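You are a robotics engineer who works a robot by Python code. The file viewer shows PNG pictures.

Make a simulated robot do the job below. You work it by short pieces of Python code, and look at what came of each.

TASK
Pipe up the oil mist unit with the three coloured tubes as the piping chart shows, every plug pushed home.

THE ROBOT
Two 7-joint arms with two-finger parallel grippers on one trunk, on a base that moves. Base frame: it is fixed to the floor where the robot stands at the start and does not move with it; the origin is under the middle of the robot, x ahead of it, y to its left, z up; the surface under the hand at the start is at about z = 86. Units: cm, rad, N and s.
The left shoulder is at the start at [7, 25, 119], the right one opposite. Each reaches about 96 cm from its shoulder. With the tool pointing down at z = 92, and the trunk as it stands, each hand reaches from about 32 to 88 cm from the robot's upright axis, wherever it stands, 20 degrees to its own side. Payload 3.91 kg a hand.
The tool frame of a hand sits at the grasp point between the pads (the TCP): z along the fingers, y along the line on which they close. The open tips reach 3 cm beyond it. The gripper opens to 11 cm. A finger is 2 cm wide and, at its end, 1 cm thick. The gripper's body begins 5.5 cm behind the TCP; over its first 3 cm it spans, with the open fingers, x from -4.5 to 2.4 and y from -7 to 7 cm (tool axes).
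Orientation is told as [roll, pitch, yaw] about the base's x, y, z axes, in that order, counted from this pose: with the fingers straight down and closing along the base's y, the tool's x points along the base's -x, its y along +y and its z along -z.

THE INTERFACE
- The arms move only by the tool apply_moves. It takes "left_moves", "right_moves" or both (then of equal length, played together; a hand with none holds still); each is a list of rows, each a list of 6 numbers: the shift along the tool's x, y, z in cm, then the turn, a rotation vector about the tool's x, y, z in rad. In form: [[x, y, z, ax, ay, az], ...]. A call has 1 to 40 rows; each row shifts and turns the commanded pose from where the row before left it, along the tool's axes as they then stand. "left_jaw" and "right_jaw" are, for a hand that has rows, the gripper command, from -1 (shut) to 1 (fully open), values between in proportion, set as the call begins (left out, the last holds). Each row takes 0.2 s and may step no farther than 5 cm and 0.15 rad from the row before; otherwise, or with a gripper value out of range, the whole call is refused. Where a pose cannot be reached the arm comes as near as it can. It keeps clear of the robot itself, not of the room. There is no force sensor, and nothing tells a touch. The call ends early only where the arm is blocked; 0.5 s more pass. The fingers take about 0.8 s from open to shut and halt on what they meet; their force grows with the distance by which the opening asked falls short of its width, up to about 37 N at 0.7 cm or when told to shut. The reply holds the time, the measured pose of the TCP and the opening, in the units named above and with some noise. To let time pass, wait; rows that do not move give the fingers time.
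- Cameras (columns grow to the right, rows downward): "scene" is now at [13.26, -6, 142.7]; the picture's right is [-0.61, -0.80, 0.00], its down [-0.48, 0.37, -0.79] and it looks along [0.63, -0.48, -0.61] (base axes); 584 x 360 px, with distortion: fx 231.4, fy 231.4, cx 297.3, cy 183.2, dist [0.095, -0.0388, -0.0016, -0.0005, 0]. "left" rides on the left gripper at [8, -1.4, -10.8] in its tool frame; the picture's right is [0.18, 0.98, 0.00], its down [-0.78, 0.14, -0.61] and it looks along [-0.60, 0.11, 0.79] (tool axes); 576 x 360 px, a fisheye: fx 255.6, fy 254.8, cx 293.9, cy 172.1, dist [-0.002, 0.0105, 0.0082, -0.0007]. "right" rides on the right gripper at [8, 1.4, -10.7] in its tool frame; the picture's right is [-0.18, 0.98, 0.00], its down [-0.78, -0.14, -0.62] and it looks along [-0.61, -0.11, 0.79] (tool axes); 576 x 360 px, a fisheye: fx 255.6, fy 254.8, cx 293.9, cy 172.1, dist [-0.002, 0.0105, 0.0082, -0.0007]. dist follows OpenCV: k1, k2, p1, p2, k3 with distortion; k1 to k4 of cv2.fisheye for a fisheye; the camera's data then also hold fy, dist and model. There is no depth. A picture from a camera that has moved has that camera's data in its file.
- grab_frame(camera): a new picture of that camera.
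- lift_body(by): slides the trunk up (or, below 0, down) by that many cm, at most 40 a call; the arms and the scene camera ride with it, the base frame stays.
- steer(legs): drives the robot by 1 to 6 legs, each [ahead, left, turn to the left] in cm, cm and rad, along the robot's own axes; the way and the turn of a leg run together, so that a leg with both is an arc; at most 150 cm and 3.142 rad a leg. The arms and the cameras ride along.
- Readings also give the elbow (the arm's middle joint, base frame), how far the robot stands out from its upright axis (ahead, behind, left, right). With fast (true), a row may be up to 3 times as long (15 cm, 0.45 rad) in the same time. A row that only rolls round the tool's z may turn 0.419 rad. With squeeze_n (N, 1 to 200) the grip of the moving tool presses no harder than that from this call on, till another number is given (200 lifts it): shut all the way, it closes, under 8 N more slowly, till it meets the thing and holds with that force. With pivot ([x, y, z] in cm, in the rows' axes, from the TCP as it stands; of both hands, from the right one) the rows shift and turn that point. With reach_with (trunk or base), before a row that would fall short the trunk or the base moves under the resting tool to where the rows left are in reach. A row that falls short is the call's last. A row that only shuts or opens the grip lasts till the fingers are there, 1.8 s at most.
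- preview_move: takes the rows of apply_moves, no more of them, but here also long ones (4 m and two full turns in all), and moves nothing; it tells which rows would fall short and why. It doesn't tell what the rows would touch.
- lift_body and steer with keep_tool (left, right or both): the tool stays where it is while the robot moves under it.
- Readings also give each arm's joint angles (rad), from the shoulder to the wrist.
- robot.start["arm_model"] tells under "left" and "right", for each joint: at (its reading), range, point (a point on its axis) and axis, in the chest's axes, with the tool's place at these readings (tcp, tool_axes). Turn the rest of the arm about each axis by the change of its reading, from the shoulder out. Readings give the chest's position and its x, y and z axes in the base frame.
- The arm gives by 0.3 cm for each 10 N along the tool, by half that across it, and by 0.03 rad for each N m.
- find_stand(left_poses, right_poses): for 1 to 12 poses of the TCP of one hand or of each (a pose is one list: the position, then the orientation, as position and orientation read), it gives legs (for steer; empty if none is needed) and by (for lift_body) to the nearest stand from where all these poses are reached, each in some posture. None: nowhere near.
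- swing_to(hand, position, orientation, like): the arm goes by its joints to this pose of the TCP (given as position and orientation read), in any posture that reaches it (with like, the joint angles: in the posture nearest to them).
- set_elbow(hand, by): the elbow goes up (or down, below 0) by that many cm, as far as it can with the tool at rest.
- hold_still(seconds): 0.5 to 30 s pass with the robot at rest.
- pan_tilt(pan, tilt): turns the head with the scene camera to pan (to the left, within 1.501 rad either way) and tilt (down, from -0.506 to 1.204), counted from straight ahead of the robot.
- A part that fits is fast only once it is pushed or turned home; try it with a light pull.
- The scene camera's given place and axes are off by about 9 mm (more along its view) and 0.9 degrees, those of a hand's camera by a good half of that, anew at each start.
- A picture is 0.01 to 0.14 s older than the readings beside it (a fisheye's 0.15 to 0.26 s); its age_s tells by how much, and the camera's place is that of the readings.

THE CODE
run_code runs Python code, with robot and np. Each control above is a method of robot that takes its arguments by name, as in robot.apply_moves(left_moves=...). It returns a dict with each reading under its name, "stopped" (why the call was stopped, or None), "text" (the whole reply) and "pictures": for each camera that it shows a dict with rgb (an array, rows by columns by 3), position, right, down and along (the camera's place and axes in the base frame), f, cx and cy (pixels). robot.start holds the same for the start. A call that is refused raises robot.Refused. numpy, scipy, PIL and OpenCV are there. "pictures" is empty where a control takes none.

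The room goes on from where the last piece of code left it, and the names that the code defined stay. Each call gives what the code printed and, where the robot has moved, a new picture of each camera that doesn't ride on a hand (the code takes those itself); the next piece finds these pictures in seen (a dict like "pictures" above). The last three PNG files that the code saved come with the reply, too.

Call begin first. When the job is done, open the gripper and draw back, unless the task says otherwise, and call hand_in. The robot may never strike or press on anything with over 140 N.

Request:
begin()

```text
The code runs in /workdir/runs/start0.
t: 0.0
left_position: [61.69, 11.77, 118.95]
left_orientation: [0.0, 0.0, 0.0]
left_width: 11.02
left_joint angles: [1.665, 0.452, -1.201, 1.51, -1.51, 1.984, -2.056]
left_elbow: [43.38, 40.89, 123.17]
right_position: [40.88, -29.22, 112.11]
right_orientation: [0.0, 0.001, 0.001]
right_width: 10.99
right_joint angles: [1.321, 1.079, -0.866, 2.283, -1.337, 2.009, -1.929]
right_elbow: [27.16, -59.43, 115.26]
trunk travel left (down, up): [-62.5, 31.5]
robot x, y, heading: [-0.16, -0.1, 0.0]
stands out: [67.0, 29.0, 49.0, 67.8]
chest position: [0.39, -0.2, 119.0]
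chest axes: [[1.0, 0.0, -0.0038], [0.0, 1.0, 0.0008], [0.0038, -0.0008, 1.0]]
head pan, tilt: [-0.651, 0.649]
at 0 s; pictures: scene
```

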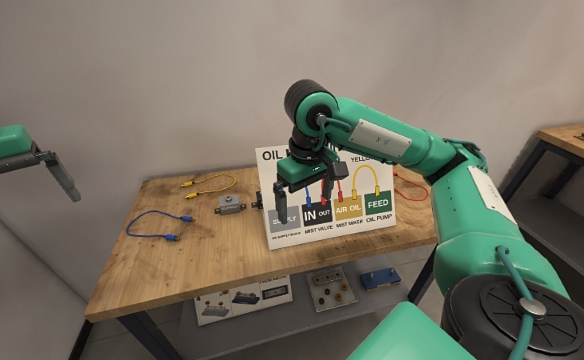

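```python
import json
print({k:v for k,v in robot.start.items() if k not in('pictures','text')})
from PIL import Image
def save(p,name,scale=2):
    im=Image.fromarray(p['rgb']); im=im.resize((int(im.width*scale),int(im.height*scale)),Image.LANCZOS); im.save(name)
for c in ['scene','left','right']:
    r=robot.grab_frame(camera=c)
    p=r['pictures'][c]
    print(c,{k:v for k,v in p.items() if k!='rgb'})
    save(p,c+'.png',2.5)
```

```text
{'stopped': None, 't': 0.0, 'left_position': [61.69, 11.77, 118.95], 'left_orientation': [0.0, 0.0, 0.0], 'left_width': 11.02, 'left_joint angles': [1.665, 0.452, -1.201, 1.51, -1.51, 1.984, -2.056], 'left_elbow': [43.38, 40.89, 123.17], 'right_position': [40.88, -29.22, 112.11], 'right_orientation': [0.0, 0.001, 0.001], 'right_width': 10.99, 'right_joint angles': [1.321, 1.079, -0.866, 2.283, -1.337, 2.009, -1.929], 'right_elbow': [27.16, -59.43, 115.26], 'trunk travel left (down, up)': [-62.5, 31.5], 'robot x, y, heading': [-0.16, -0.1, 0.0], 'stands out': [67.0, 29.0, 49.0, 67.8], 'chest position': [0.39, -0.2, 119.0], 'chest axes': [[1.0, 0.0, -0.0038], [0.0, 1.0, 0.0008], [0.0038, -0.0008, 1.0]], 'head pan, tilt': [-0.651, 0.649], 'arm_model': {'left': {'at': [1.66435, 0.45169, -1.19991, 1.50936, -1.50884, 1.98444, -2.05565], 'range': [[-1.15192, 2.96706], [-0.40143, 2.56563], [-2.56563, 2.56563], [0.03491, 2.51327], [-2.86234, 2.86234], [-2.00713, 2.00713], [-3.00197, 3.00197]], 'point': [[6.55, 17.54, 0.04], [6.55, 25.1, 0.04], [17.29, 30.34, 1.08], [43.1, 40.89, 4.32], [49.86, 32.27, 9.25], [60.53, 11.9, 19.45], [60.57, 11.89, 13.95]], 'axis': [[0.0, -1.0, 0.0008], [-0.0971, 0.0008, 0.9953], [-0.8954, -0.4366, -0.087], [0.248, -0.3268, -0.912], [-0.424, 0.8098, -0.4055], [0.8847, 0.4661, 0.0057], [-0.0068, 0.0007, 1.0]], 'slides':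 [False, False, False, False, False, False, False], 'tcp': [60.66, 11.88, 0.45], 'tool_axes': [[-1.0, 0.0, -0.0068], [0.0, 1.0, -0.0007], [0.0068, -0.0007, -1.0]]}, 'right': {'at': [1.32052, 1.07931, -0.86621, 2.28324, -1.33605, 2.0094, -1.92772], 'range': [[-1.15192, 2.96706], [-0.40143, 2.56563], [-2.56563, 2.56563], [0.03491, 2.51327], [-2.86234, 2.86234], [-2.00713, 2.00713], [-3.00197, 3.00197]], 'point': [[6.54, -17.34, 0.07], [6.54, -24.9, 0.08], [12.04, -35.48, -1.29], [26.47, -59.45, -3.57], [31.93, -50.26, 1.91], [39.81, -28.91, 12.62], [39.85, -28.91, 7.12]], 'axis': [[0.0, -1.0, 0.0008], [-0.2439, -0.0008, -0.9698], [0.4577, -0.8817, -0.1144], [-0.3679, -0.305, 0.8784], [0.3133, 0.8488, 0.4259], [-0.9371, 0.3491, -0.0065], [0.0066, -0.001, -1.0]], 'slides': [False, False, False, False, False, False, False], 'tcp': [39.94, -28.93, -6.38], 'tool_axes': [[-1.0, -0.0003, -0.0066], [-0.0003, 1.0, -0.001], [0.0066, -0.001, -1.0]]}}}
scene {'position': array([ 13.26,  -6.  , 142.7 ]), 'right': array([-0.6066, -0.795 ,  0.0017]), 'down': array([-0.4832,  0.367 , -0.7949]), 'along': array([ 0.6313, -0.4829, -0.6068]), 'f': 231.4, 'cx': 297.3, 'cy': 183.2, 'fy': 231.4, 'dist': array([ 0.095 , -0.0388, -0.0016, -0.0005,  0.    ]), 'model': 'radial', 'age_s': 0.098}
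left {'position': array([ 53.51,  10.18, 129.7 ]), 'right': array([-0.178 ,  0.984 ,  0.0029]), 'down': array([0.7755, 0.1384, 0.616 ]), 'along': array([ 0.6057,  0.112 , -0.7878]), 'f': 255.6, 'cx': 293.9, 'cy': 172.1, 'fy': 254.8, 'dist': array([-0.002 ,  0.0105,  0.0082, -0.0007]), 'model': 'fisheye', 'age_s': 0.212}
right {'position': array([ 32.96, -27.74, 122.95]), 'right': array([1.788e-01, 9.838e-01, 3.000e-04]), 'down': array([ 0.7754, -0.141 ,  0.6156]), 'along': array([ 0.6057, -0.1097, -0.7881]), 'f': 255.6, 'cx': 293.9, 'cy': 172.1, 'fy': 254.8, 'dist': array([-0.002 ,  0.0105,  0.0082, -0.0007]), 'model': 'fisheye', 'age_s': 0.242}
at 0 s; pictures: scene.png, left.png, right.png
```

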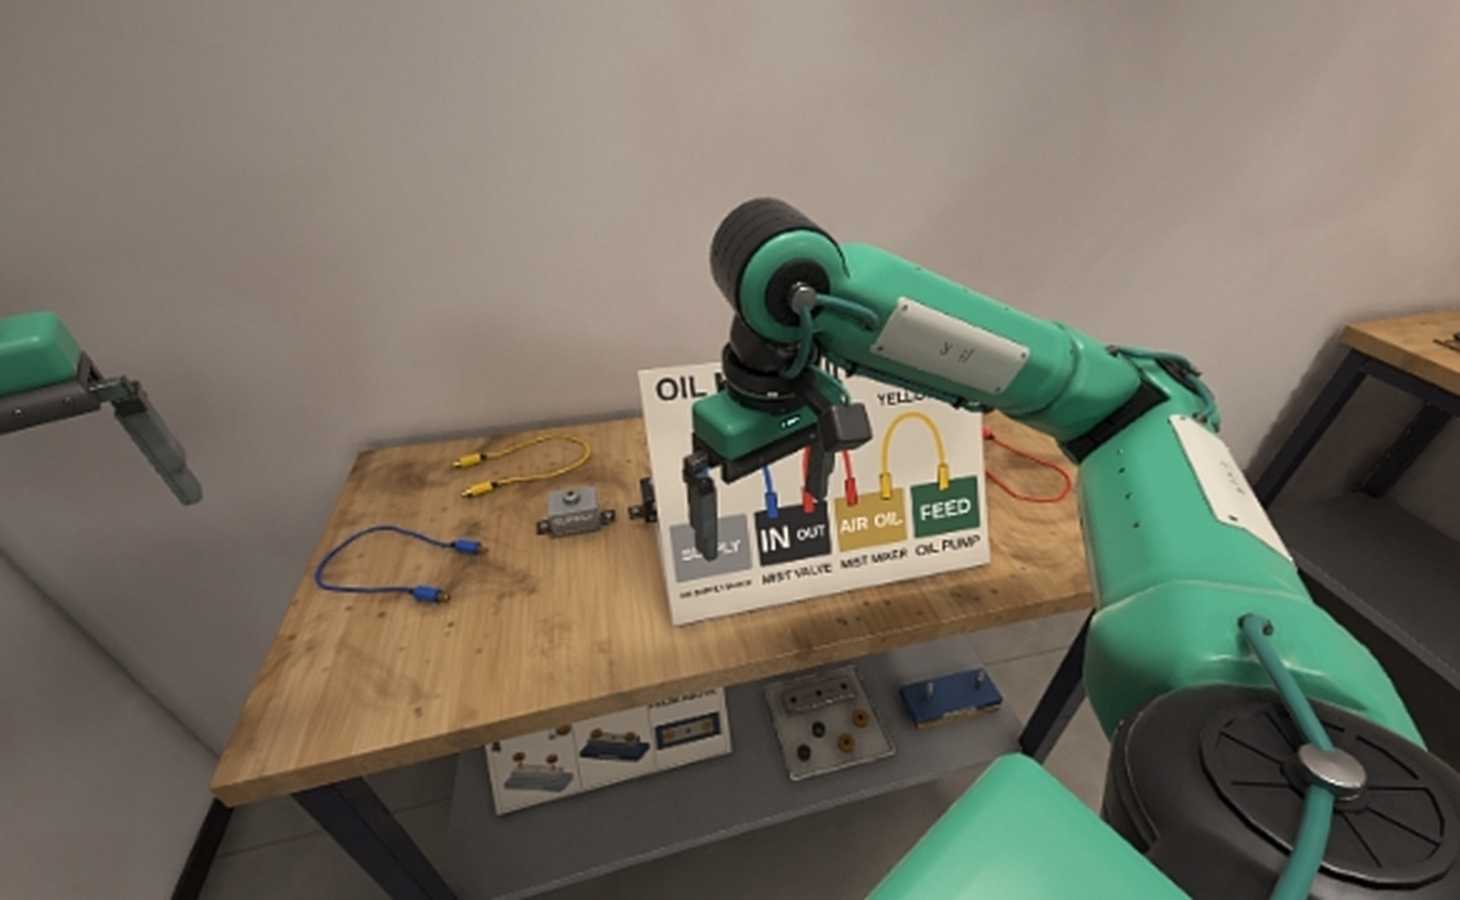

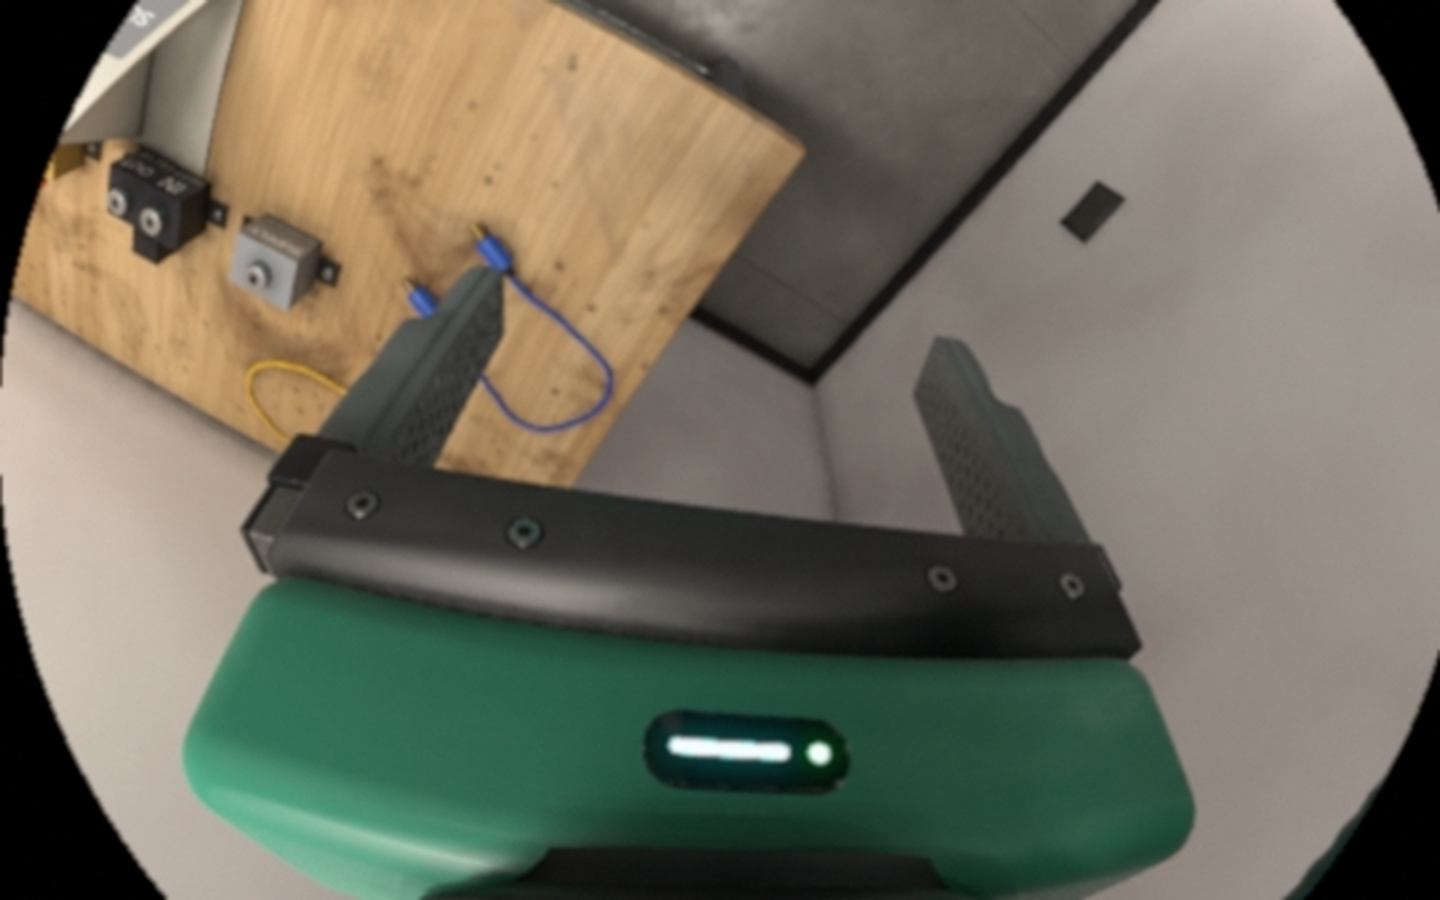

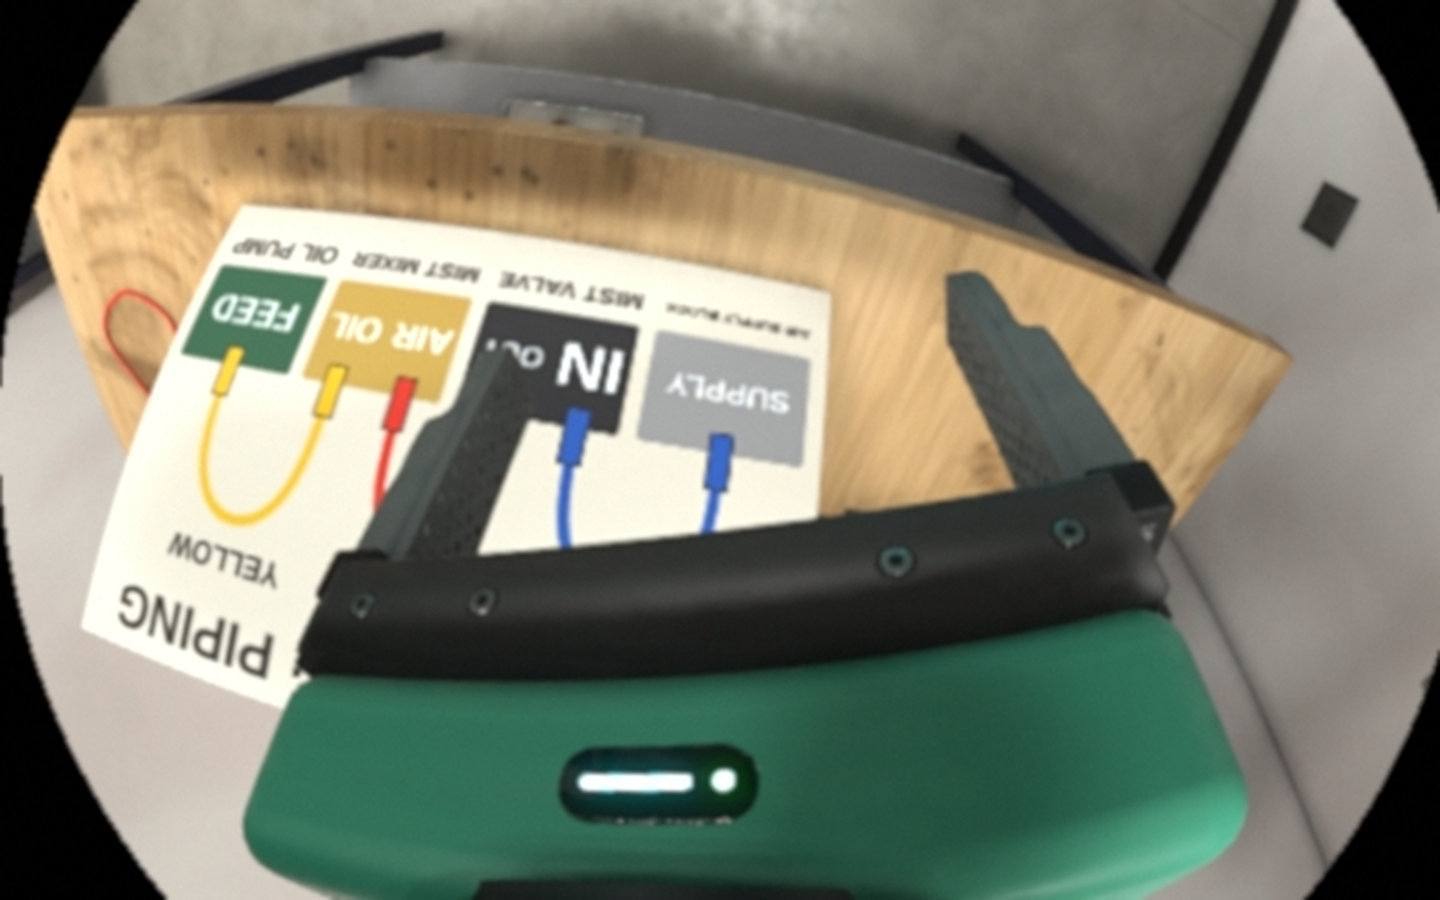

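```python
import cv2
from scipy.spatial.transform import Rotation as Rot
def Kmat(p): return np.array([[p['f'],0,p['cx']],[0,p['fy'],p['cy']],[0,0,1.]])
def Rcam(p): return np.array([p['right'],p['down'],p['along']]).T
def ray(p,uv):
    uv=np.array(uv,float).reshape(-1,1,2)
    if p['model']=='fisheye':
        x=(uv[:,0,0]-p['cx'])/p['f']; y=(uv[:,0,1]-p['cy'])/p['fy']
        td=np.hypot(x,y); k=p['dist']; t=td.copy()
        for _ in range(20):
            f=t*(1+k[0]*t**2+k[1]*t**4+k[2]*t**6+k[3]*t**8)-td
            df=1+3*k[0]*t**2+5*k[1]*t**4+7*k[2]*t**6+9*k[3]*t**8
            t-=f/df
        s=np.sin(t)/np.maximum(td,1e-9)
        d=np.stack([x*s,y*s,np.cos(t)],1)
    else:
        n=cv2.undistortPoints(uv,Kmat(p),np.array(p['dist'],float))[:,0]
        d=np.c_[n,np.ones(len(n))]
    d=d@Rcam(p).T
    return d/np.linalg.norm(d,axis=1,keepdims=True)
def onz(p,uv,z):
    d=ray(p,uv); t=(z-p['position'][2])/d[:,2]
    return p['position']+d*t[:,None]
def proj(p,X):
    X=np.array(X,float).reshape(-1,3); c=(X-p['position'])@Rcam(p)
    if p['model']=='fisheye':
        r=np.hypot(c[:,0],c[:,1]); t=np.arctan2(r,c[:,2]); k=p['dist']
        td=t*(1+k[0]*t**2+k[1]*t**4+k[2]*t**6+k[3]*t**8); s=td/np.maximum(r,1e-9)
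        return np.stack([p['cx']+p['f']*c[:,0]*s,p['cy']+p['fy']*c[:,1]*s],1)
    return cv2.projectPoints(c,np.zeros(3),np.zeros(3),Kmat(p),np.array(p['dist'],float))[0][:,0]
np.set_printoptions(precision=2,suppress=True,linewidth=150)
def grab(c): return robot.grab_frame(camera=c)['pictures'][c]
S0=grab('scene');L0=grab('left');R0=grab('right')
pts={'tFL':(213,792),'tBL':(358,452),'tFR?':(1090,595),'chartBL':(672,625),'chartBR':(990,563),'supply':(575,525),'blue1':(468,547),'blue2':(428,595),'blueloop':(318,575),'y1':(468,461),'y2':(480,490),'yloop':(590,450),'red':(990,433),'redloop':(1070,490)}
for k,v in pts.items(): print(k,onz(S0,np.array(v)/2.5,86))
pts={'tFL':(805,150),'supply':(280,265),'valve':(165,205),'blue2':(493,252),'blue1':(422,300)}
for k,v in pts.items(): print(k,onz(L0,np.array(v)/2.5,86))
pts={'tFL':(1292,357),'chBL':(830,293),'chBR':(243,205),'tFR':(75,110)}
for k,v in pts.items(): print(k,onz(R0,np.array(v)/2.5,86))
```

```text
tFL [[61.73 16.15 86.  ]]
tBL [[110.21  -3.56  86.  ]]
tFR? [[ 25.24 -67.88  86.  ]]
chartBL [[ 51.77 -25.06  86.  ]]
chartBR [[ 35.27 -62.89  86.  ]]
supply [[ 74.17 -23.17  86.  ]]
blue1 [[ 78.79 -10.43  86.  ]]
blue2 [[73.54 -4.32 86.  ]]
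blueloop [[84.99  5.18 86.  ]]
y1 [[ 97.74 -16.18  86.  ]]
y2 [[ 89.56 -15.36  86.  ]]
yloop [[ 89.08 -32.5   86.  ]]
red [[ 52.57 -88.45  86.  ]]
redloop [[ 36.89 -84.72  86.  ]]
tFL [[62.34 16.78 86.  ]]
supply [[ 76.19 -25.26  86.  ]]
valve [[ 70.8  -38.42  86.  ]]
blue2 [[73.4  -4.71 86.  ]]
blue1 [[ 78.3  -11.07  86.  ]]
tFL [[62.07 17.2  86.  ]]
chBL [[ 51.44 -24.88  86.  ]]
chBR [[ 35.08 -63.59  86.  ]]
tFR [[ 21.39 -77.24  86.  ]]
at 0 s; pictures: none, as the robot has not moved
```

```python
r=robot.lift_body(by=25); print(r['text'])
r=robot.pan_tilt(pan=-0.55,tilt=0.85); print(r['text'])
S1=grab('scene');L1=grab('left');R1=grab('right')
save(S1,'scene.png',2.5);save(L1,'left.png',2.5);save(R1,'right.png',2.5)
```

```text
t: 3.8
left_position: [61.83, 11.59, 143.75]
left_orientation: [0.0, 0.002, 0.0]
left_width: 11.02
left_joint angles: [1.667, 0.45, -1.199, 1.508, -1.506, 1.988, -2.054]
left_elbow: [43.76, 40.38, 147.92]
right_position: [40.92, -29.11, 137.05]
right_orientation: [0.002, 0.001, 0.001]
right_width: 10.99
right_joint angles: [1.321, 1.079, -0.862, 2.283, -1.33, 2.012, -1.925]
right_elbow: [27.02, -59.56, 140.11]
trunk travel left (down, up): [-87.5, 6.5]
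robot x, y, heading: [-0.16, -0.1, 0.0]
stands out: [67.1, 29.0, 48.9, 67.8]
chest position: [0.55, -0.1, 143.66]
chest axes: [[1.0, 0.0, -0.0042], [0.0, 1.0, 0.0009], [0.0042, -0.0009, 1.0]]
head pan, tilt: [-0.651, 0.649]
t: 4.9
left_position: [61.58, 11.68, 143.96]
left_orientation: [0.0, 0.002, 0.0]
left_width: 11.02
left_joint angles: [1.667, 0.45, -1.199, 1.508, -1.506, 1.988, -2.054]
left_elbow: [43.76, 40.38, 147.92]
right_position: [40.81, -29.16, 137.16]
right_orientation: [0.002, 0.001, 0.001]
right_width: 10.99
right_joint angles: [1.323, 1.077, -0.862, 2.281, -1.33, 2.014, -1.925]
right_elbow: [26.8, -59.44, 139.96]
trunk travel left (down, up): [-87.5, 6.5]
robot x, y, heading: [-0.16, -0.1, 0.0]
stands out: [67.0, 29.0, 48.9, 67.8]
chest position: [0.5, -0.09, 143.67]
chest axes: [[1.0, 0.0, -0.0038], [0.0, 1.0, 0.0008], [0.0038, -0.0008, 1.0]]
head pan, tilt: [-0.55, 0.85]
at 5 s; pictures: scene, scene.png, left.png, right.png
```

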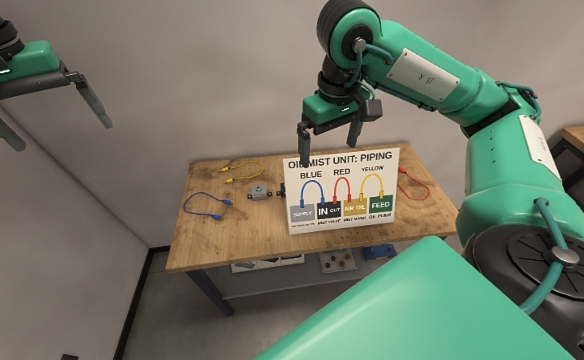

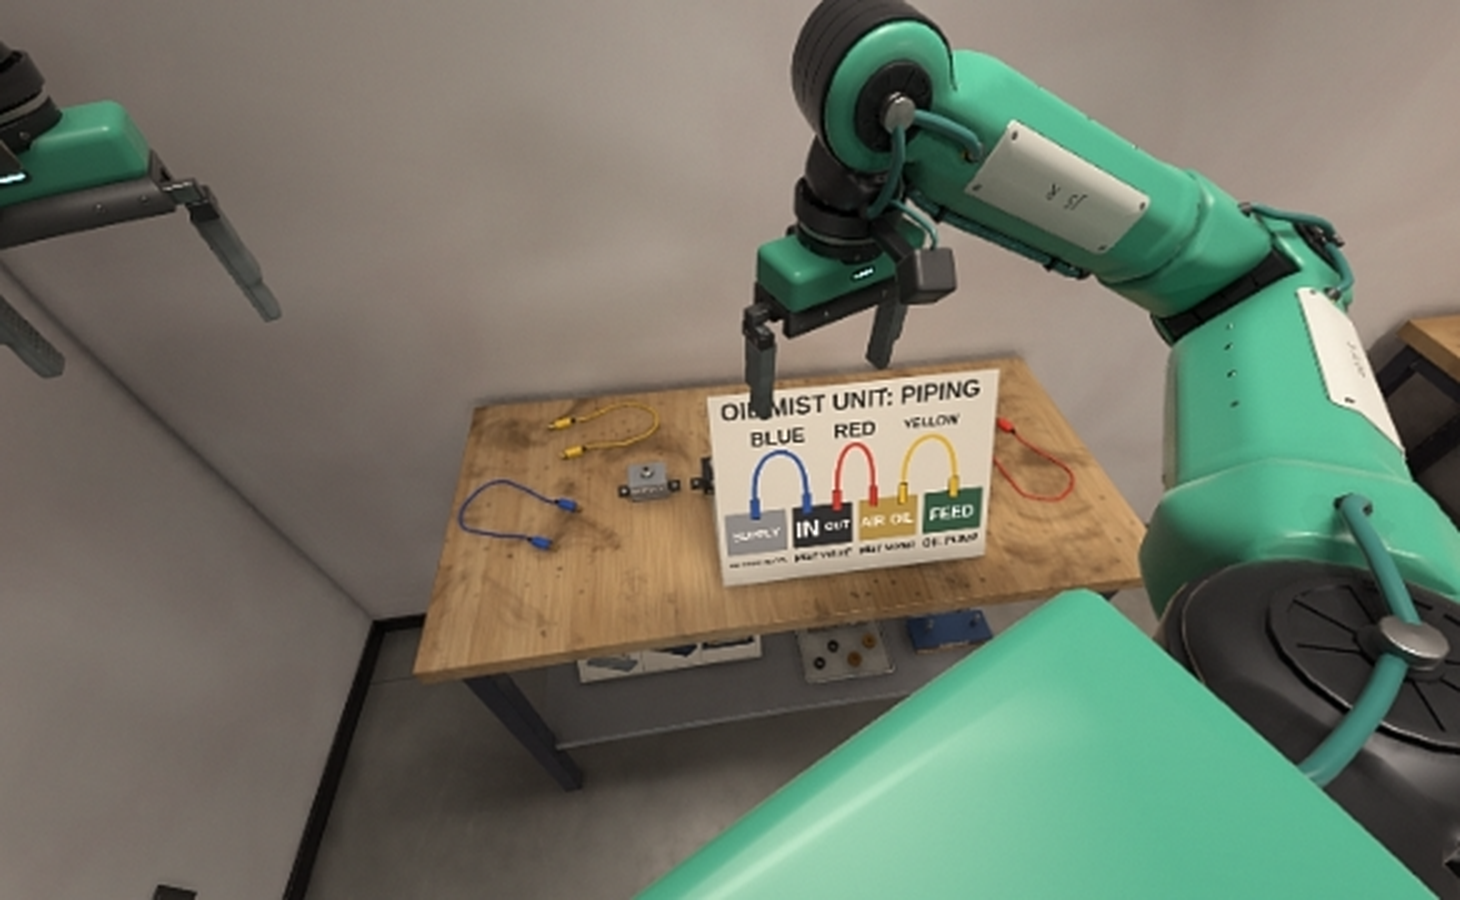

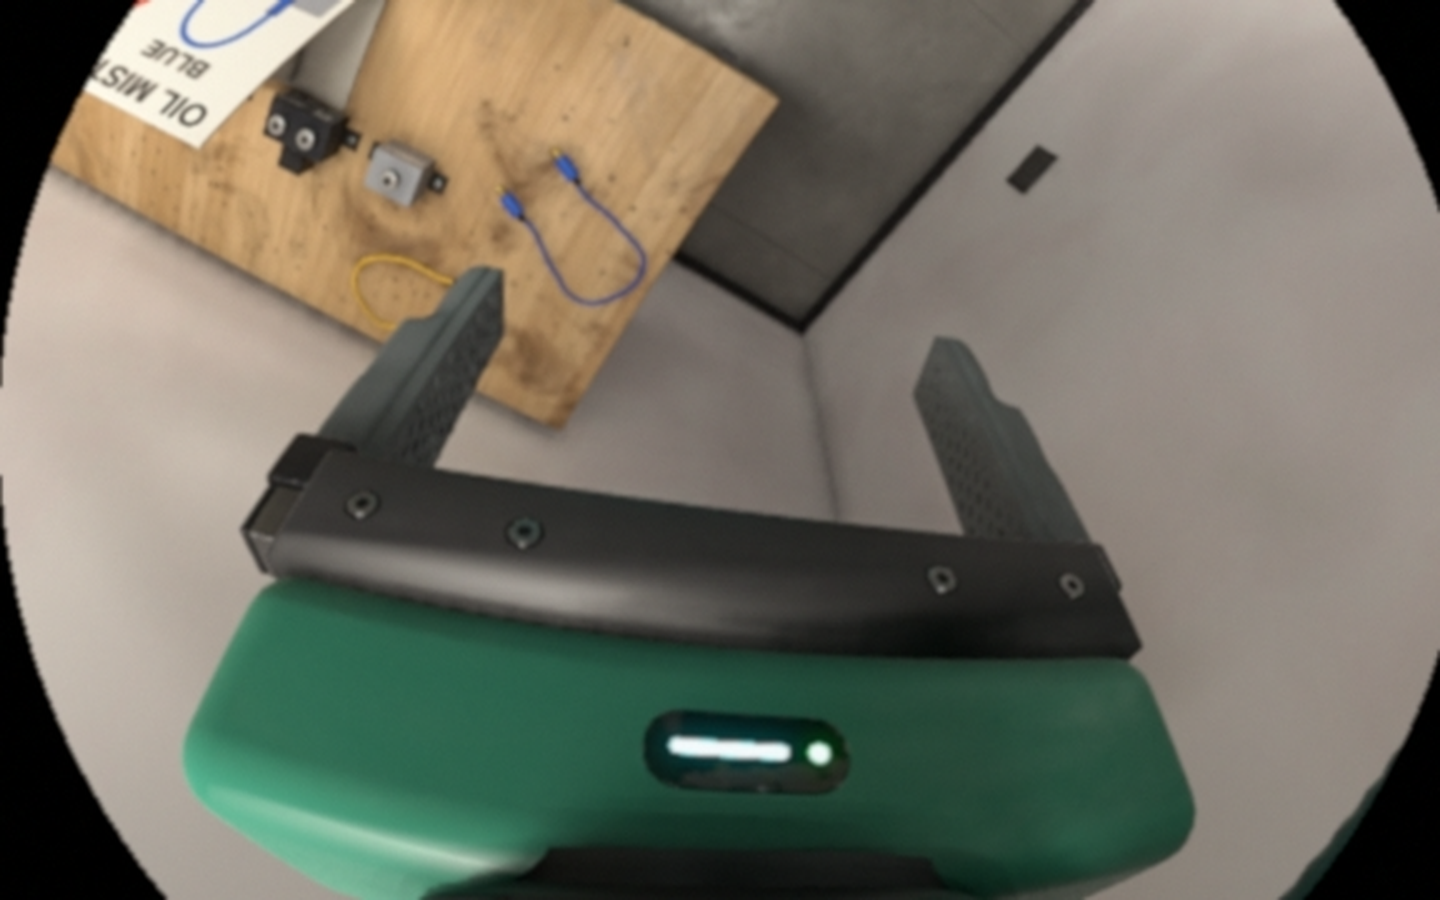

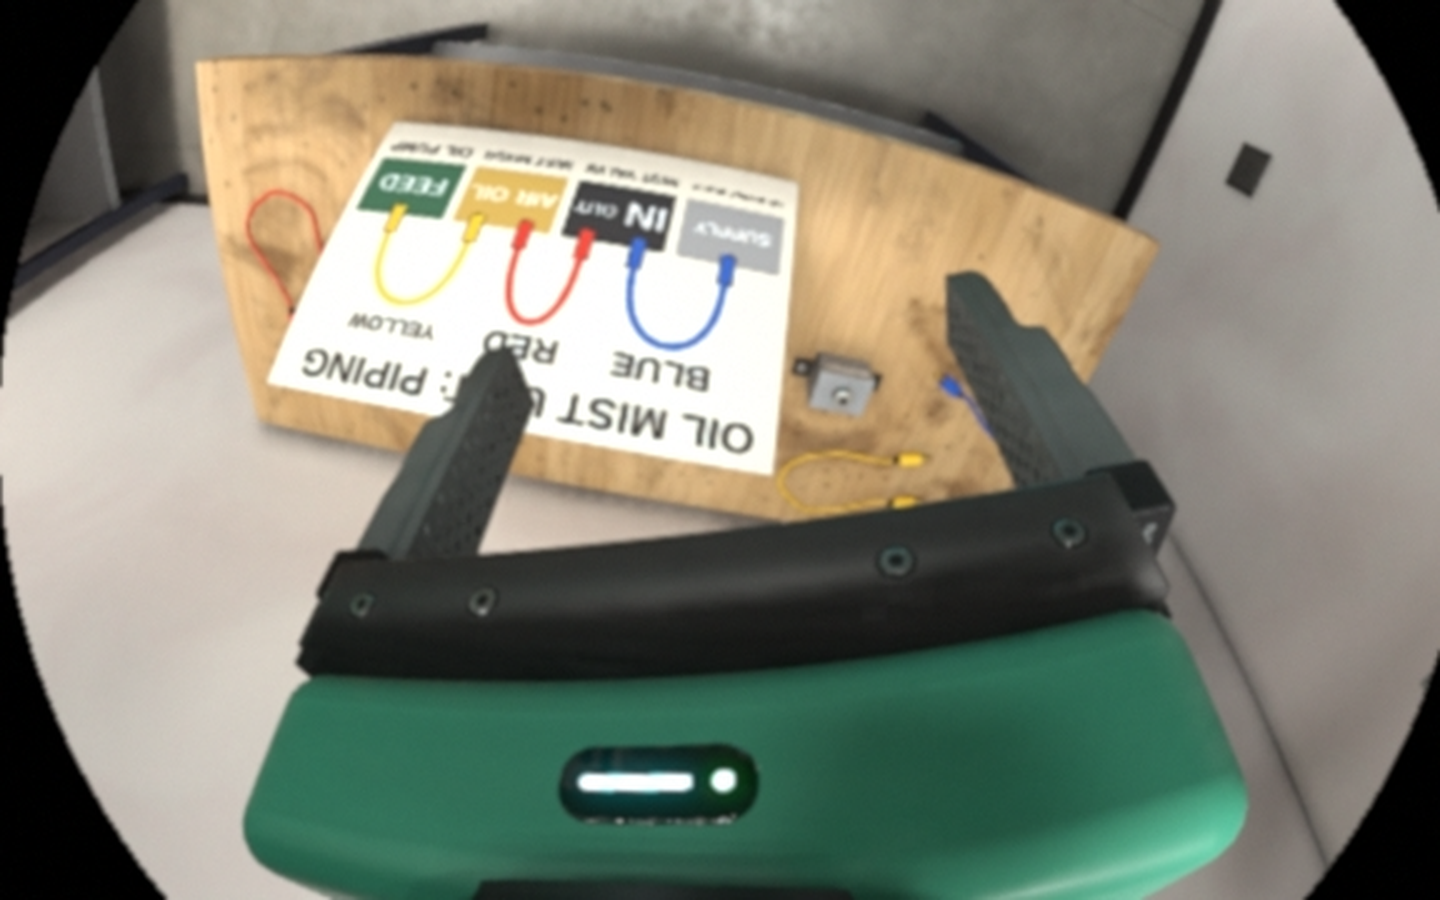

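```python
def tri(obs):
    A=np.zeros((3,3));b=np.zeros(3);rs=[]
    for p,uv in obs:
        d=ray(p,uv)[0];M=np.eye(3)-np.outer(d,d);A+=M;b+=M@p['position'];rs.append((p['position'],M))
    X=np.linalg.solve(A,b)
    return X,np.array([np.linalg.norm(M@(X-o)) for o,M in rs])
s=lambda *a: np.array(a)/2.5
O=np.array([62.,17.,0]);yaw0=-0.41
U=np.array([np.sin(yaw0),-np.cos(yaw0),0]);V=np.array([np.cos(yaw0),np.sin(yaw0),0])
def tab(X): X=np.array(X,float); return np.array([(X-O)@U,(X-O)@V,X[...,2]]).T
for n,o in {'chTL':[(S0,s(638,371)),(S1,s(707,397)),(R1,s(771,474)),(L1,s(198,148))],'chTR':[(S1,s(999,370)),(R1,s(268,381)),(R0,s(81,627))],
 'chBL':[(S0,s(672,625)),(S1,s(725,586)),(R1,s(797,183)),(R0,s(830,293))],'chBR':[(S0,s(990,563)),(S1,s(984,555)),(R1,s(396,123)),(R0,s(243,205))],
 'support':[(S0,s(571,495)),(S1,s(646,471)),(R1,s(842,397)),(L1,s(389,179)),(L0,s(256,277))],
 'tFL':[(S0,s(213,792)),(S1,s(414,672)),(R1,s(1158,241)),(L1,s(778,100)),(L0,s(805,150)),(R0,s(1292,357))],
 'tBL':[(S0,s(358,452)),(S1,s(475,407)),(L1,s(560,428))],
 'tBR':[(S1,s(1022,357)),(R1,s(260,421))]}.items():
    X,e=tri(o);print(n,X,tab(X),e)
print(tab(onz(R1,s(196,62),86)),onz(R1,s(196,62),86))
```

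```text
chTL [ 65.06 -31.01 111.97] [ 42.81  21.94 111.97] [0.32 0.3  0.17 0.61]
chTR [ 48.51 -68.52 112.1 ] [ 83.81  21.72 112.1 ] [0.48 0.43 0.15]
chBL [ 50.91 -24.84  87.06] [42.8   6.51 87.06] [0.19 0.12 0.24 0.12]
chBR [ 35.03 -62.75  86.51] [83.89  7.05 86.51] [0.28 0.32 0.38 0.25]
support [ 74.32 -23.5   91.35] [32.23 27.45 91.35] [0.16 0.25 0.47 0.51 0.26]
tFL [62.06 16.67 86.24] [ 0.28  0.18 86.24] [0.63 0.38 0.81 0.58 0.24 0.28]
tBL [109.57  -3.72  86.6 ] [ 0.04 51.89 86.6 ] [0.24 0.19 0.34]
tBR [  67.7  -109.69   82.87] [113.92  55.73  82.87] [0.01 0.01]
[[112.42   0.93  86.  ]] [[ 18.04 -86.48  86.  ]]
at 5 s; pictures: none, as the robot has not moved
```

```python
r=robot.pan_tilt(pan=0.5,tilt=0.8); Sa=r['pictures']['scene']; save(Sa,'a.png',2)
r=robot.pan_tilt(pan=-1.45,tilt=0.7); Sb=r['pictures']['scene']; save(Sb,'b.png',2)
r=robot.pan_tilt(pan=-0.5,tilt=0.8)
print(tab(onz(S1,s(372,620),0)), tab(onz(S1,s(285,899),0)),tab(onz(S1,s(421,615),0)))
print(tab(onz(S1,s(1408,318),86)),tab(onz(S0,s(1347,327),86)))
r=robot.grab_frame(camera='left'); print(r.keys()); print(r['text'])
```

```text
Traceback (most recent call last):
  File "code5", line 2, in <module>
    r=robot.pan_tilt(pan=0.5,tilt=0.8); Sa=r['pictures']['scene']; save(Sa,'a.png',2)
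                                           ~~~~~~~~~~~~~^^^^^^^^^
KeyError: 'scene'
at 7 s; pictures: scene
```

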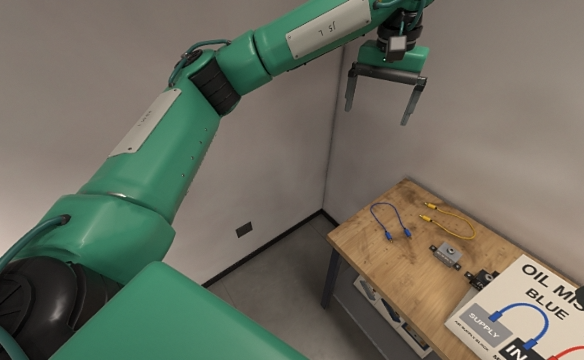

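```python
Sa=grab('scene')
r=robot.pan_tilt(pan=-1.45,tilt=0.6); Sb=grab('scene'); save(Sb,'b.png',2)
r=robot.pan_tilt(pan=-0.5,tilt=0.8)
print(tab(onz(S1,s(372,620),0)), tab(onz(S1,s(285,899),0)),tab(onz(S1,s(421,615),0)))
print(tab(onz(S1,s(1408,318),86)),tab(onz(S0,s(1347,327),86)))
r=robot.grab_frame(camera='left'); print(r.keys()); print(r['text'])
```

```text
[[-58.2   58.67   0.  ]] [[-58.25  -7.32   0.  ]] [[-44.67  58.12   0.  ]]
[[196.82  52.1   86.  ]] [[194.21  50.34  86.  ]]
dict_keys(['stopped', 'text', 'taken', 'pictures'])
taken
at 11 s; pictures: scene, b.png
```

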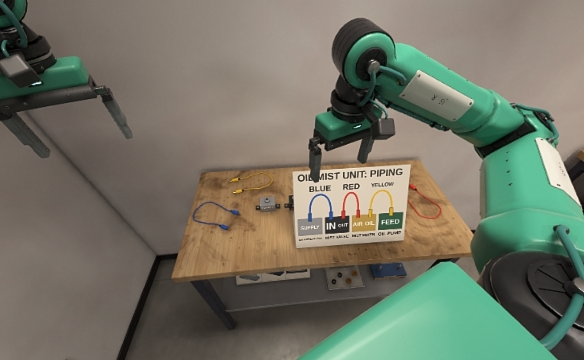

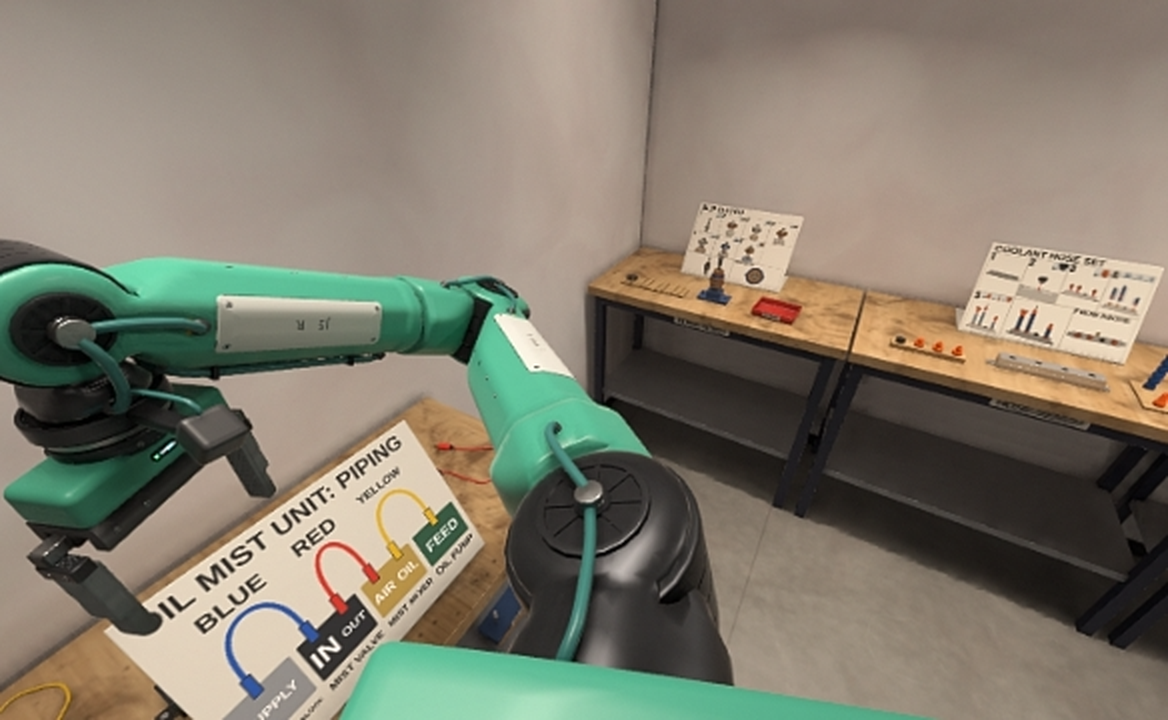

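```python
R0m=np.diag([-1.,1,-1])
def o2R(o): return Rot.from_euler('xyz',o).as_matrix()@R0m
def R2o(R): return Rot.from_matrix(R@R0m).as_euler('xyz')
last={}
def upd(r):
    last.update({k:v for k,v in r.items() if k not in('pictures',)}); 
    if r.get('stopped'): print('STOPPED:',r['stopped'])
    return r
r=upd(robot.steer(legs=[[0,0,-0.41],[10,-8,0]])); print(r['text'])
r=upd(robot.pan_tilt(pan=0,tilt=0.85))
S2=grab('scene');L2=grab('left');R2=grab('right')
save(S2,'scene.png',2.5);save(R2,'right.png',2.5)
```

```text
t: 13.6
left_position: [67.13, -25.03, 143.94]
left_orientation: [0.002, 0.002, -0.407]
left_width: 11.02
left_joint angles: [1.669, 0.452, -1.197, 1.51, -1.504, 1.99, -2.053]
left_elbow: [62.14, 8.81, 148.2]
right_position: [31.89, -54.25, 137.25]
right_orientation: [0.0, 0.001, -0.406]
right_width: 10.99
right_joint angles: [1.325, 1.077, -0.86, 2.283, -1.328, 2.014, -1.922]
right_elbow: [7.2, -76.8, 140.19]
trunk travel left (down, up): [-87.3, 6.7]
robot x, y, heading: [6.13, -11.31, -0.406]
stands out: [67.1, 29.0, 48.9, 67.8]
chest position: [6.54, -11.64, 143.72]
chest axes: [[0.9182, -0.396, -0.0044], [0.396, 0.9182, 0.0013], [0.0036, -0.003, 1.0]]
head pan, tilt: [-0.499, 0.799]
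at 15 s; pictures: scene, scene.png, right.png
```

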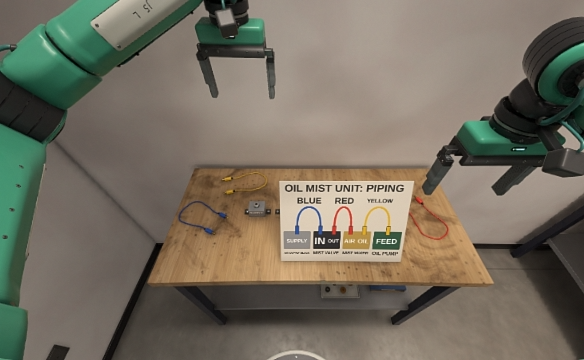

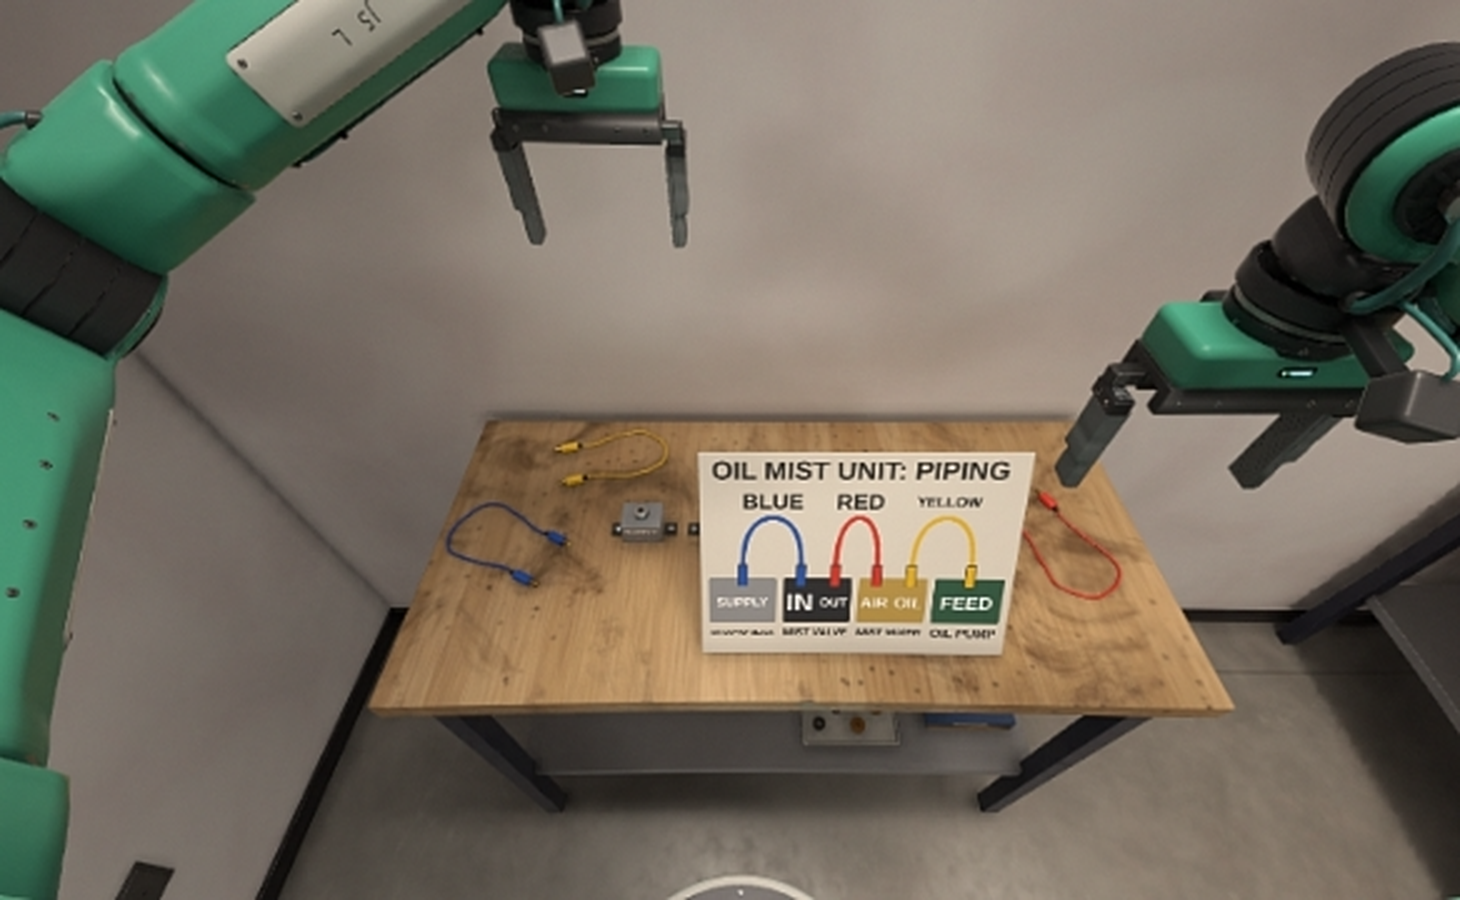

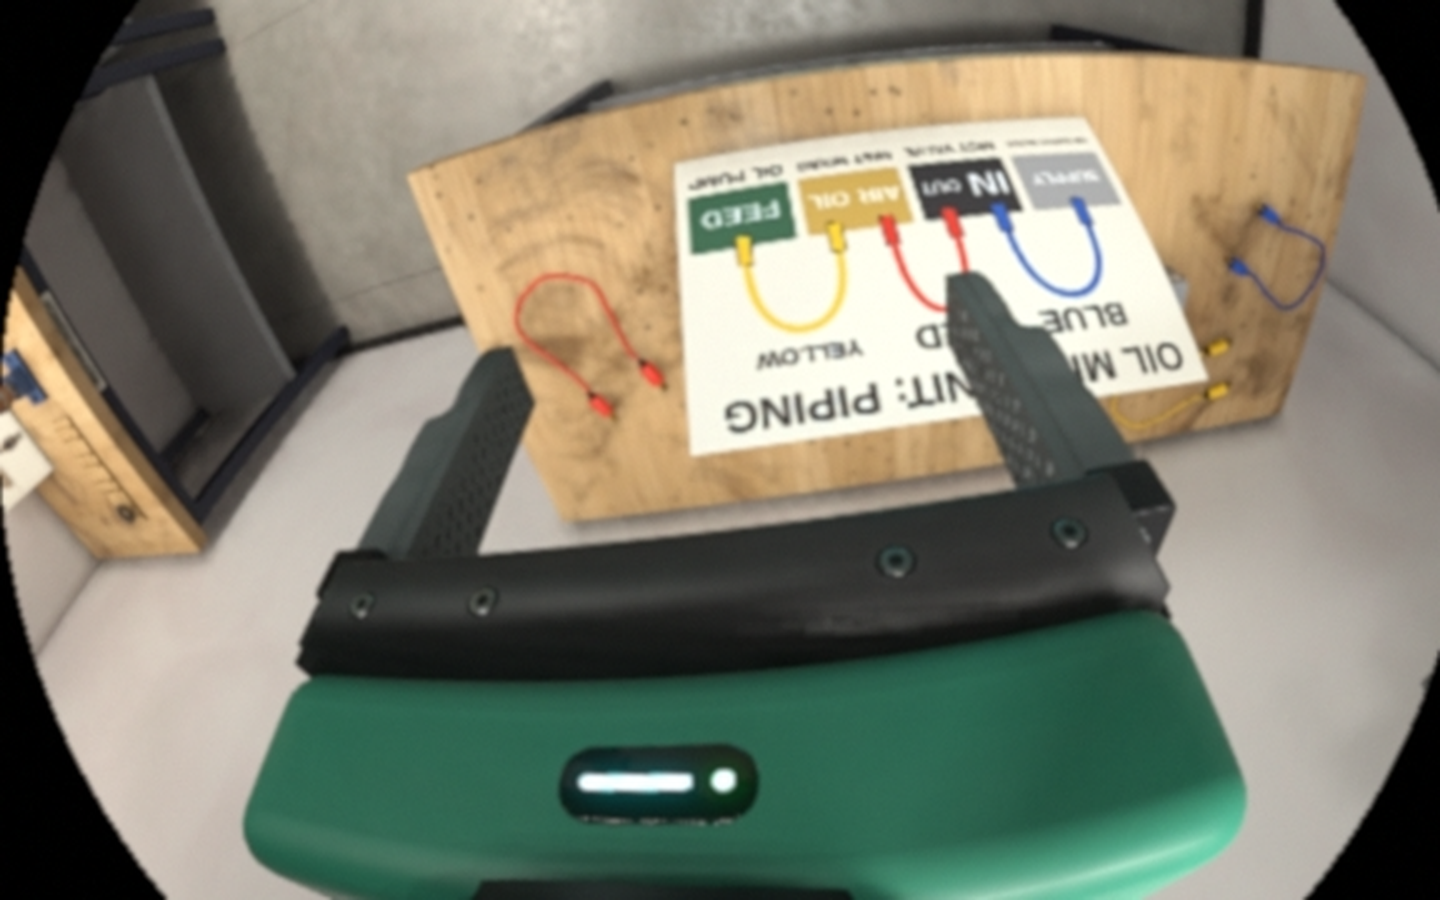

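```python
M=np.array([U,V,[0,0,1.]]).T
def W(p): return O+M@np.array(p,float)
def T(p): return (np.array(p,float)-O)@M
def RT(z,x):
    z=np.array(z,float);z/=np.linalg.norm(z);x=np.array(x,float);x=x-z*(x@z);x/=np.linalg.norm(x)
    return np.array([x,np.cross(z,x),z]).T
AM=robot.start['arm_model']
def fk(h,q):
    m=AM[h];R=np.eye(3);t=np.zeros(3);pts=[];axs=[]
    for i in range(7):
        a=np.array(m['axis'][i]);a=a/np.linalg.norm(a);p=np.array(m['point'][i])
        pts.append(R@p+t);axs.append(R@a)
        Ri=cv2.Rodrigues(a*(q[i]-m['at'][i]))[0]
        t=R@(p-Ri@p)+t;R=R@Ri
    return R@np.array(m['tcp'])+t,R@np.array(m['tool_axes']).T,np.array(pts),np.array(axs)
def chest():
    return T(last['chest position']),M.T@np.array(last['chest axes']).T
def fkT(h,q,ch=None):
    c,Rc=ch or chest();p,R,pts,axs=fk(h,q)
    return c+Rc@p,Rc@R,c+pts@Rc.T,axs@Rc.T
def pose(h): return T(last[h+'_position']),M.T@o2R(last[h+'_orientation'])
def rd(): return upd(robot.hold_still(seconds=0.5))
def show(h):
    p,R=pose(h);print(h,'p',p,'z',R[:,2].round(3),'x',R[:,0].round(3),'w',last[h+'_width'],'q',np.array(last[h+'_joint angles']),'elb',T(last[h+'_elbow']),'t',last['t'])
rd()
for h in('left','right'):
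    show(h);p,R,pts,_=fkT(h,last[h+'_joint angles']);print(p,R[:,2],R[:,0]);print(pts)
print(chest())
def mkrows(p0,R0,p1,R1,step=3.,astep=0.1,n=None):
    rv=Rot.from_matrix(R0.T@R1).as_rotvec()
    if n is None: n=int(max(1,np.ceil(np.linalg.norm(p1-p0)/step),np.ceil(np.linalg.norm(rv)/astep)))
    rows=[];R=R0.copy();dR=Rot.from_rotvec(rv/n).as_matrix()
    for i in range(n):
        rows.append(list(R.T@((p1-p0)/n))+list(rv/n));R=R@dR
    return [[float(x) for x in r] for r in rows]
p,R=pose('left')
pv=robot.preview_move(left_moves=mkrows(p,R,np.array([45,38,135.]),RT([0,0,-1],[-1,0,0])));print(pv)
```

```text
left p [ 36.55  21.42 143.99] z [-0. -0. -1.] x [ 0. -1.  0.] w 11.02 q [ 1.67  0.45 -1.2   1.51 -1.51  1.99 -2.05] elb [  7.46   3.39 148.2 ] t 15.4
[ 36.33  21.04 144.18] [-0.  0. -1.] [ 0. -1. -0.]
[[ 30.79 -33.03 143.81]
 [ 23.23 -33.05 143.81]
 [ 17.98 -22.32 144.85]
 [  7.4    3.48 148.07]
 [ 16.    10.27 152.99]
 [ 36.34  21.   163.18]
 [ 36.34  21.02 157.68]]
right p [ 77.27   0.8  137.22] z [ 0. -0. -1.] x [ 0. -1.  0.] w 10.99 q [ 1.32  1.08 -0.86  2.28 -1.33  2.01 -1.93] elb [107.87 -12.87 140.19] t 15.4
[ 77.15   0.46 137.43] [-0.  0. -1.] [ 0. -1. -0.]
[[ 65.67 -32.93 143.81]
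 [ 73.23 -32.91 143.81]
 [ 83.78 -27.35 142.42]
 [107.67 -12.8  140.1 ]
 [ 98.49  -7.38 145.62]
 [ 77.16   0.42 156.43]
 [ 77.15   0.44 150.93]]
(array([ 48.35, -39.52, 143.78]), array([[-0., -1.,  0.],
       [ 1., -0.,  0.],
       [-0.,  0.,  1.]]))
{'stopped': None, 'text': 'left hand would fall short: row 8, 9, 10, 11, 12, 13, 14, 15, 16 (row 8: joint 7 at its end (1 is at the shoulder); short by 0.3 cm and 0.017 rad; another posture of the arm reaches the last pose; with reach_with the robot looks for a place from which the rows are in reach)', 'left hand would fall short': 'row 8, 9, 10, 11, 12, 13, 14, 15, 16 (row 8: joint 7 at its end (1 is at the shoulder); short by 0.3 cm and 0.017 rad; another posture of the arm reaches the last pose; with reach_with the robot looks for a place from which the rows are in reach)', 'pictures': {}}
at 15 s; pictures: scene
```

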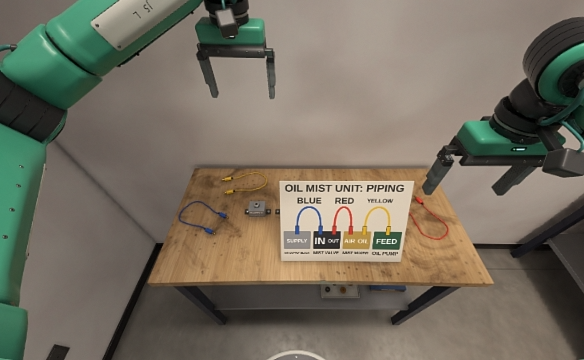

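```python
def path_rows(h,wps,step=3.,astep=0.1,start=None):
    p,R=start or pose(h);rows=[]
    for p1,R1 in wps:
        p1=np.array(p1,float);R1=R if R1 is None else R1
        rows+=mkrows(p,R,p1,R1,step,astep);p,R=p1,R1
    return rows
def prev(h,wps,**k):
    rows=path_rows(h,wps,step=8,astep=0.3);r=robot.preview_move(**{h+'_moves':rows});print(len(rows),r['text']);return r
def go(h,wps,step=3.,astep=0.1,jaw=None,start=None,**k):
    rows=path_rows(h,wps,step,astep,start)
    for i in range(0,len(rows),40):
        a={h+'_moves':rows[i:i+40]}
        if jaw is not None:a[h+'_jaw']=jaw
        r=upd(robot.apply_moves(**a,**k))
        if r['stopped']: print(r['text']);break
    show(h);return r
wps=[([42,28,136],RT([0,0,-1],[1,0,0])),([50,34,128],RT([0,0,-1],[0,1,0]))]
r=prev('left',wps)
if 'short' not in r['text']:
    go('left',wps[:1]);La=grab('left');go('left',wps[1:]);Lb=grab('left');save(La,'a.png',2.5);save(Lb,'b.png',2.5)
```

```text
12 every row is in reach
left p [ 41.72  27.99 136.08] z [-0.01 -0.   -1.  ] x [ 1.   -0.   -0.01] w 11.02 q [ 1.78  0.31 -1.61  1.27 -1.39  1.66 -0.61] elb [ 12.47   4.63 151.86] t 19.7
left p [ 49.99  33.84 127.93] z [ 0.  0. -1.] x [0. 1. 0.] w 11.02 q [ 1.68  0.03 -1.7   0.86 -1.41  1.54  0.82] elb [ 24.2    6.57 147.96] t 23.4
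at 23 s; pictures: scene, a.png, b.png
```

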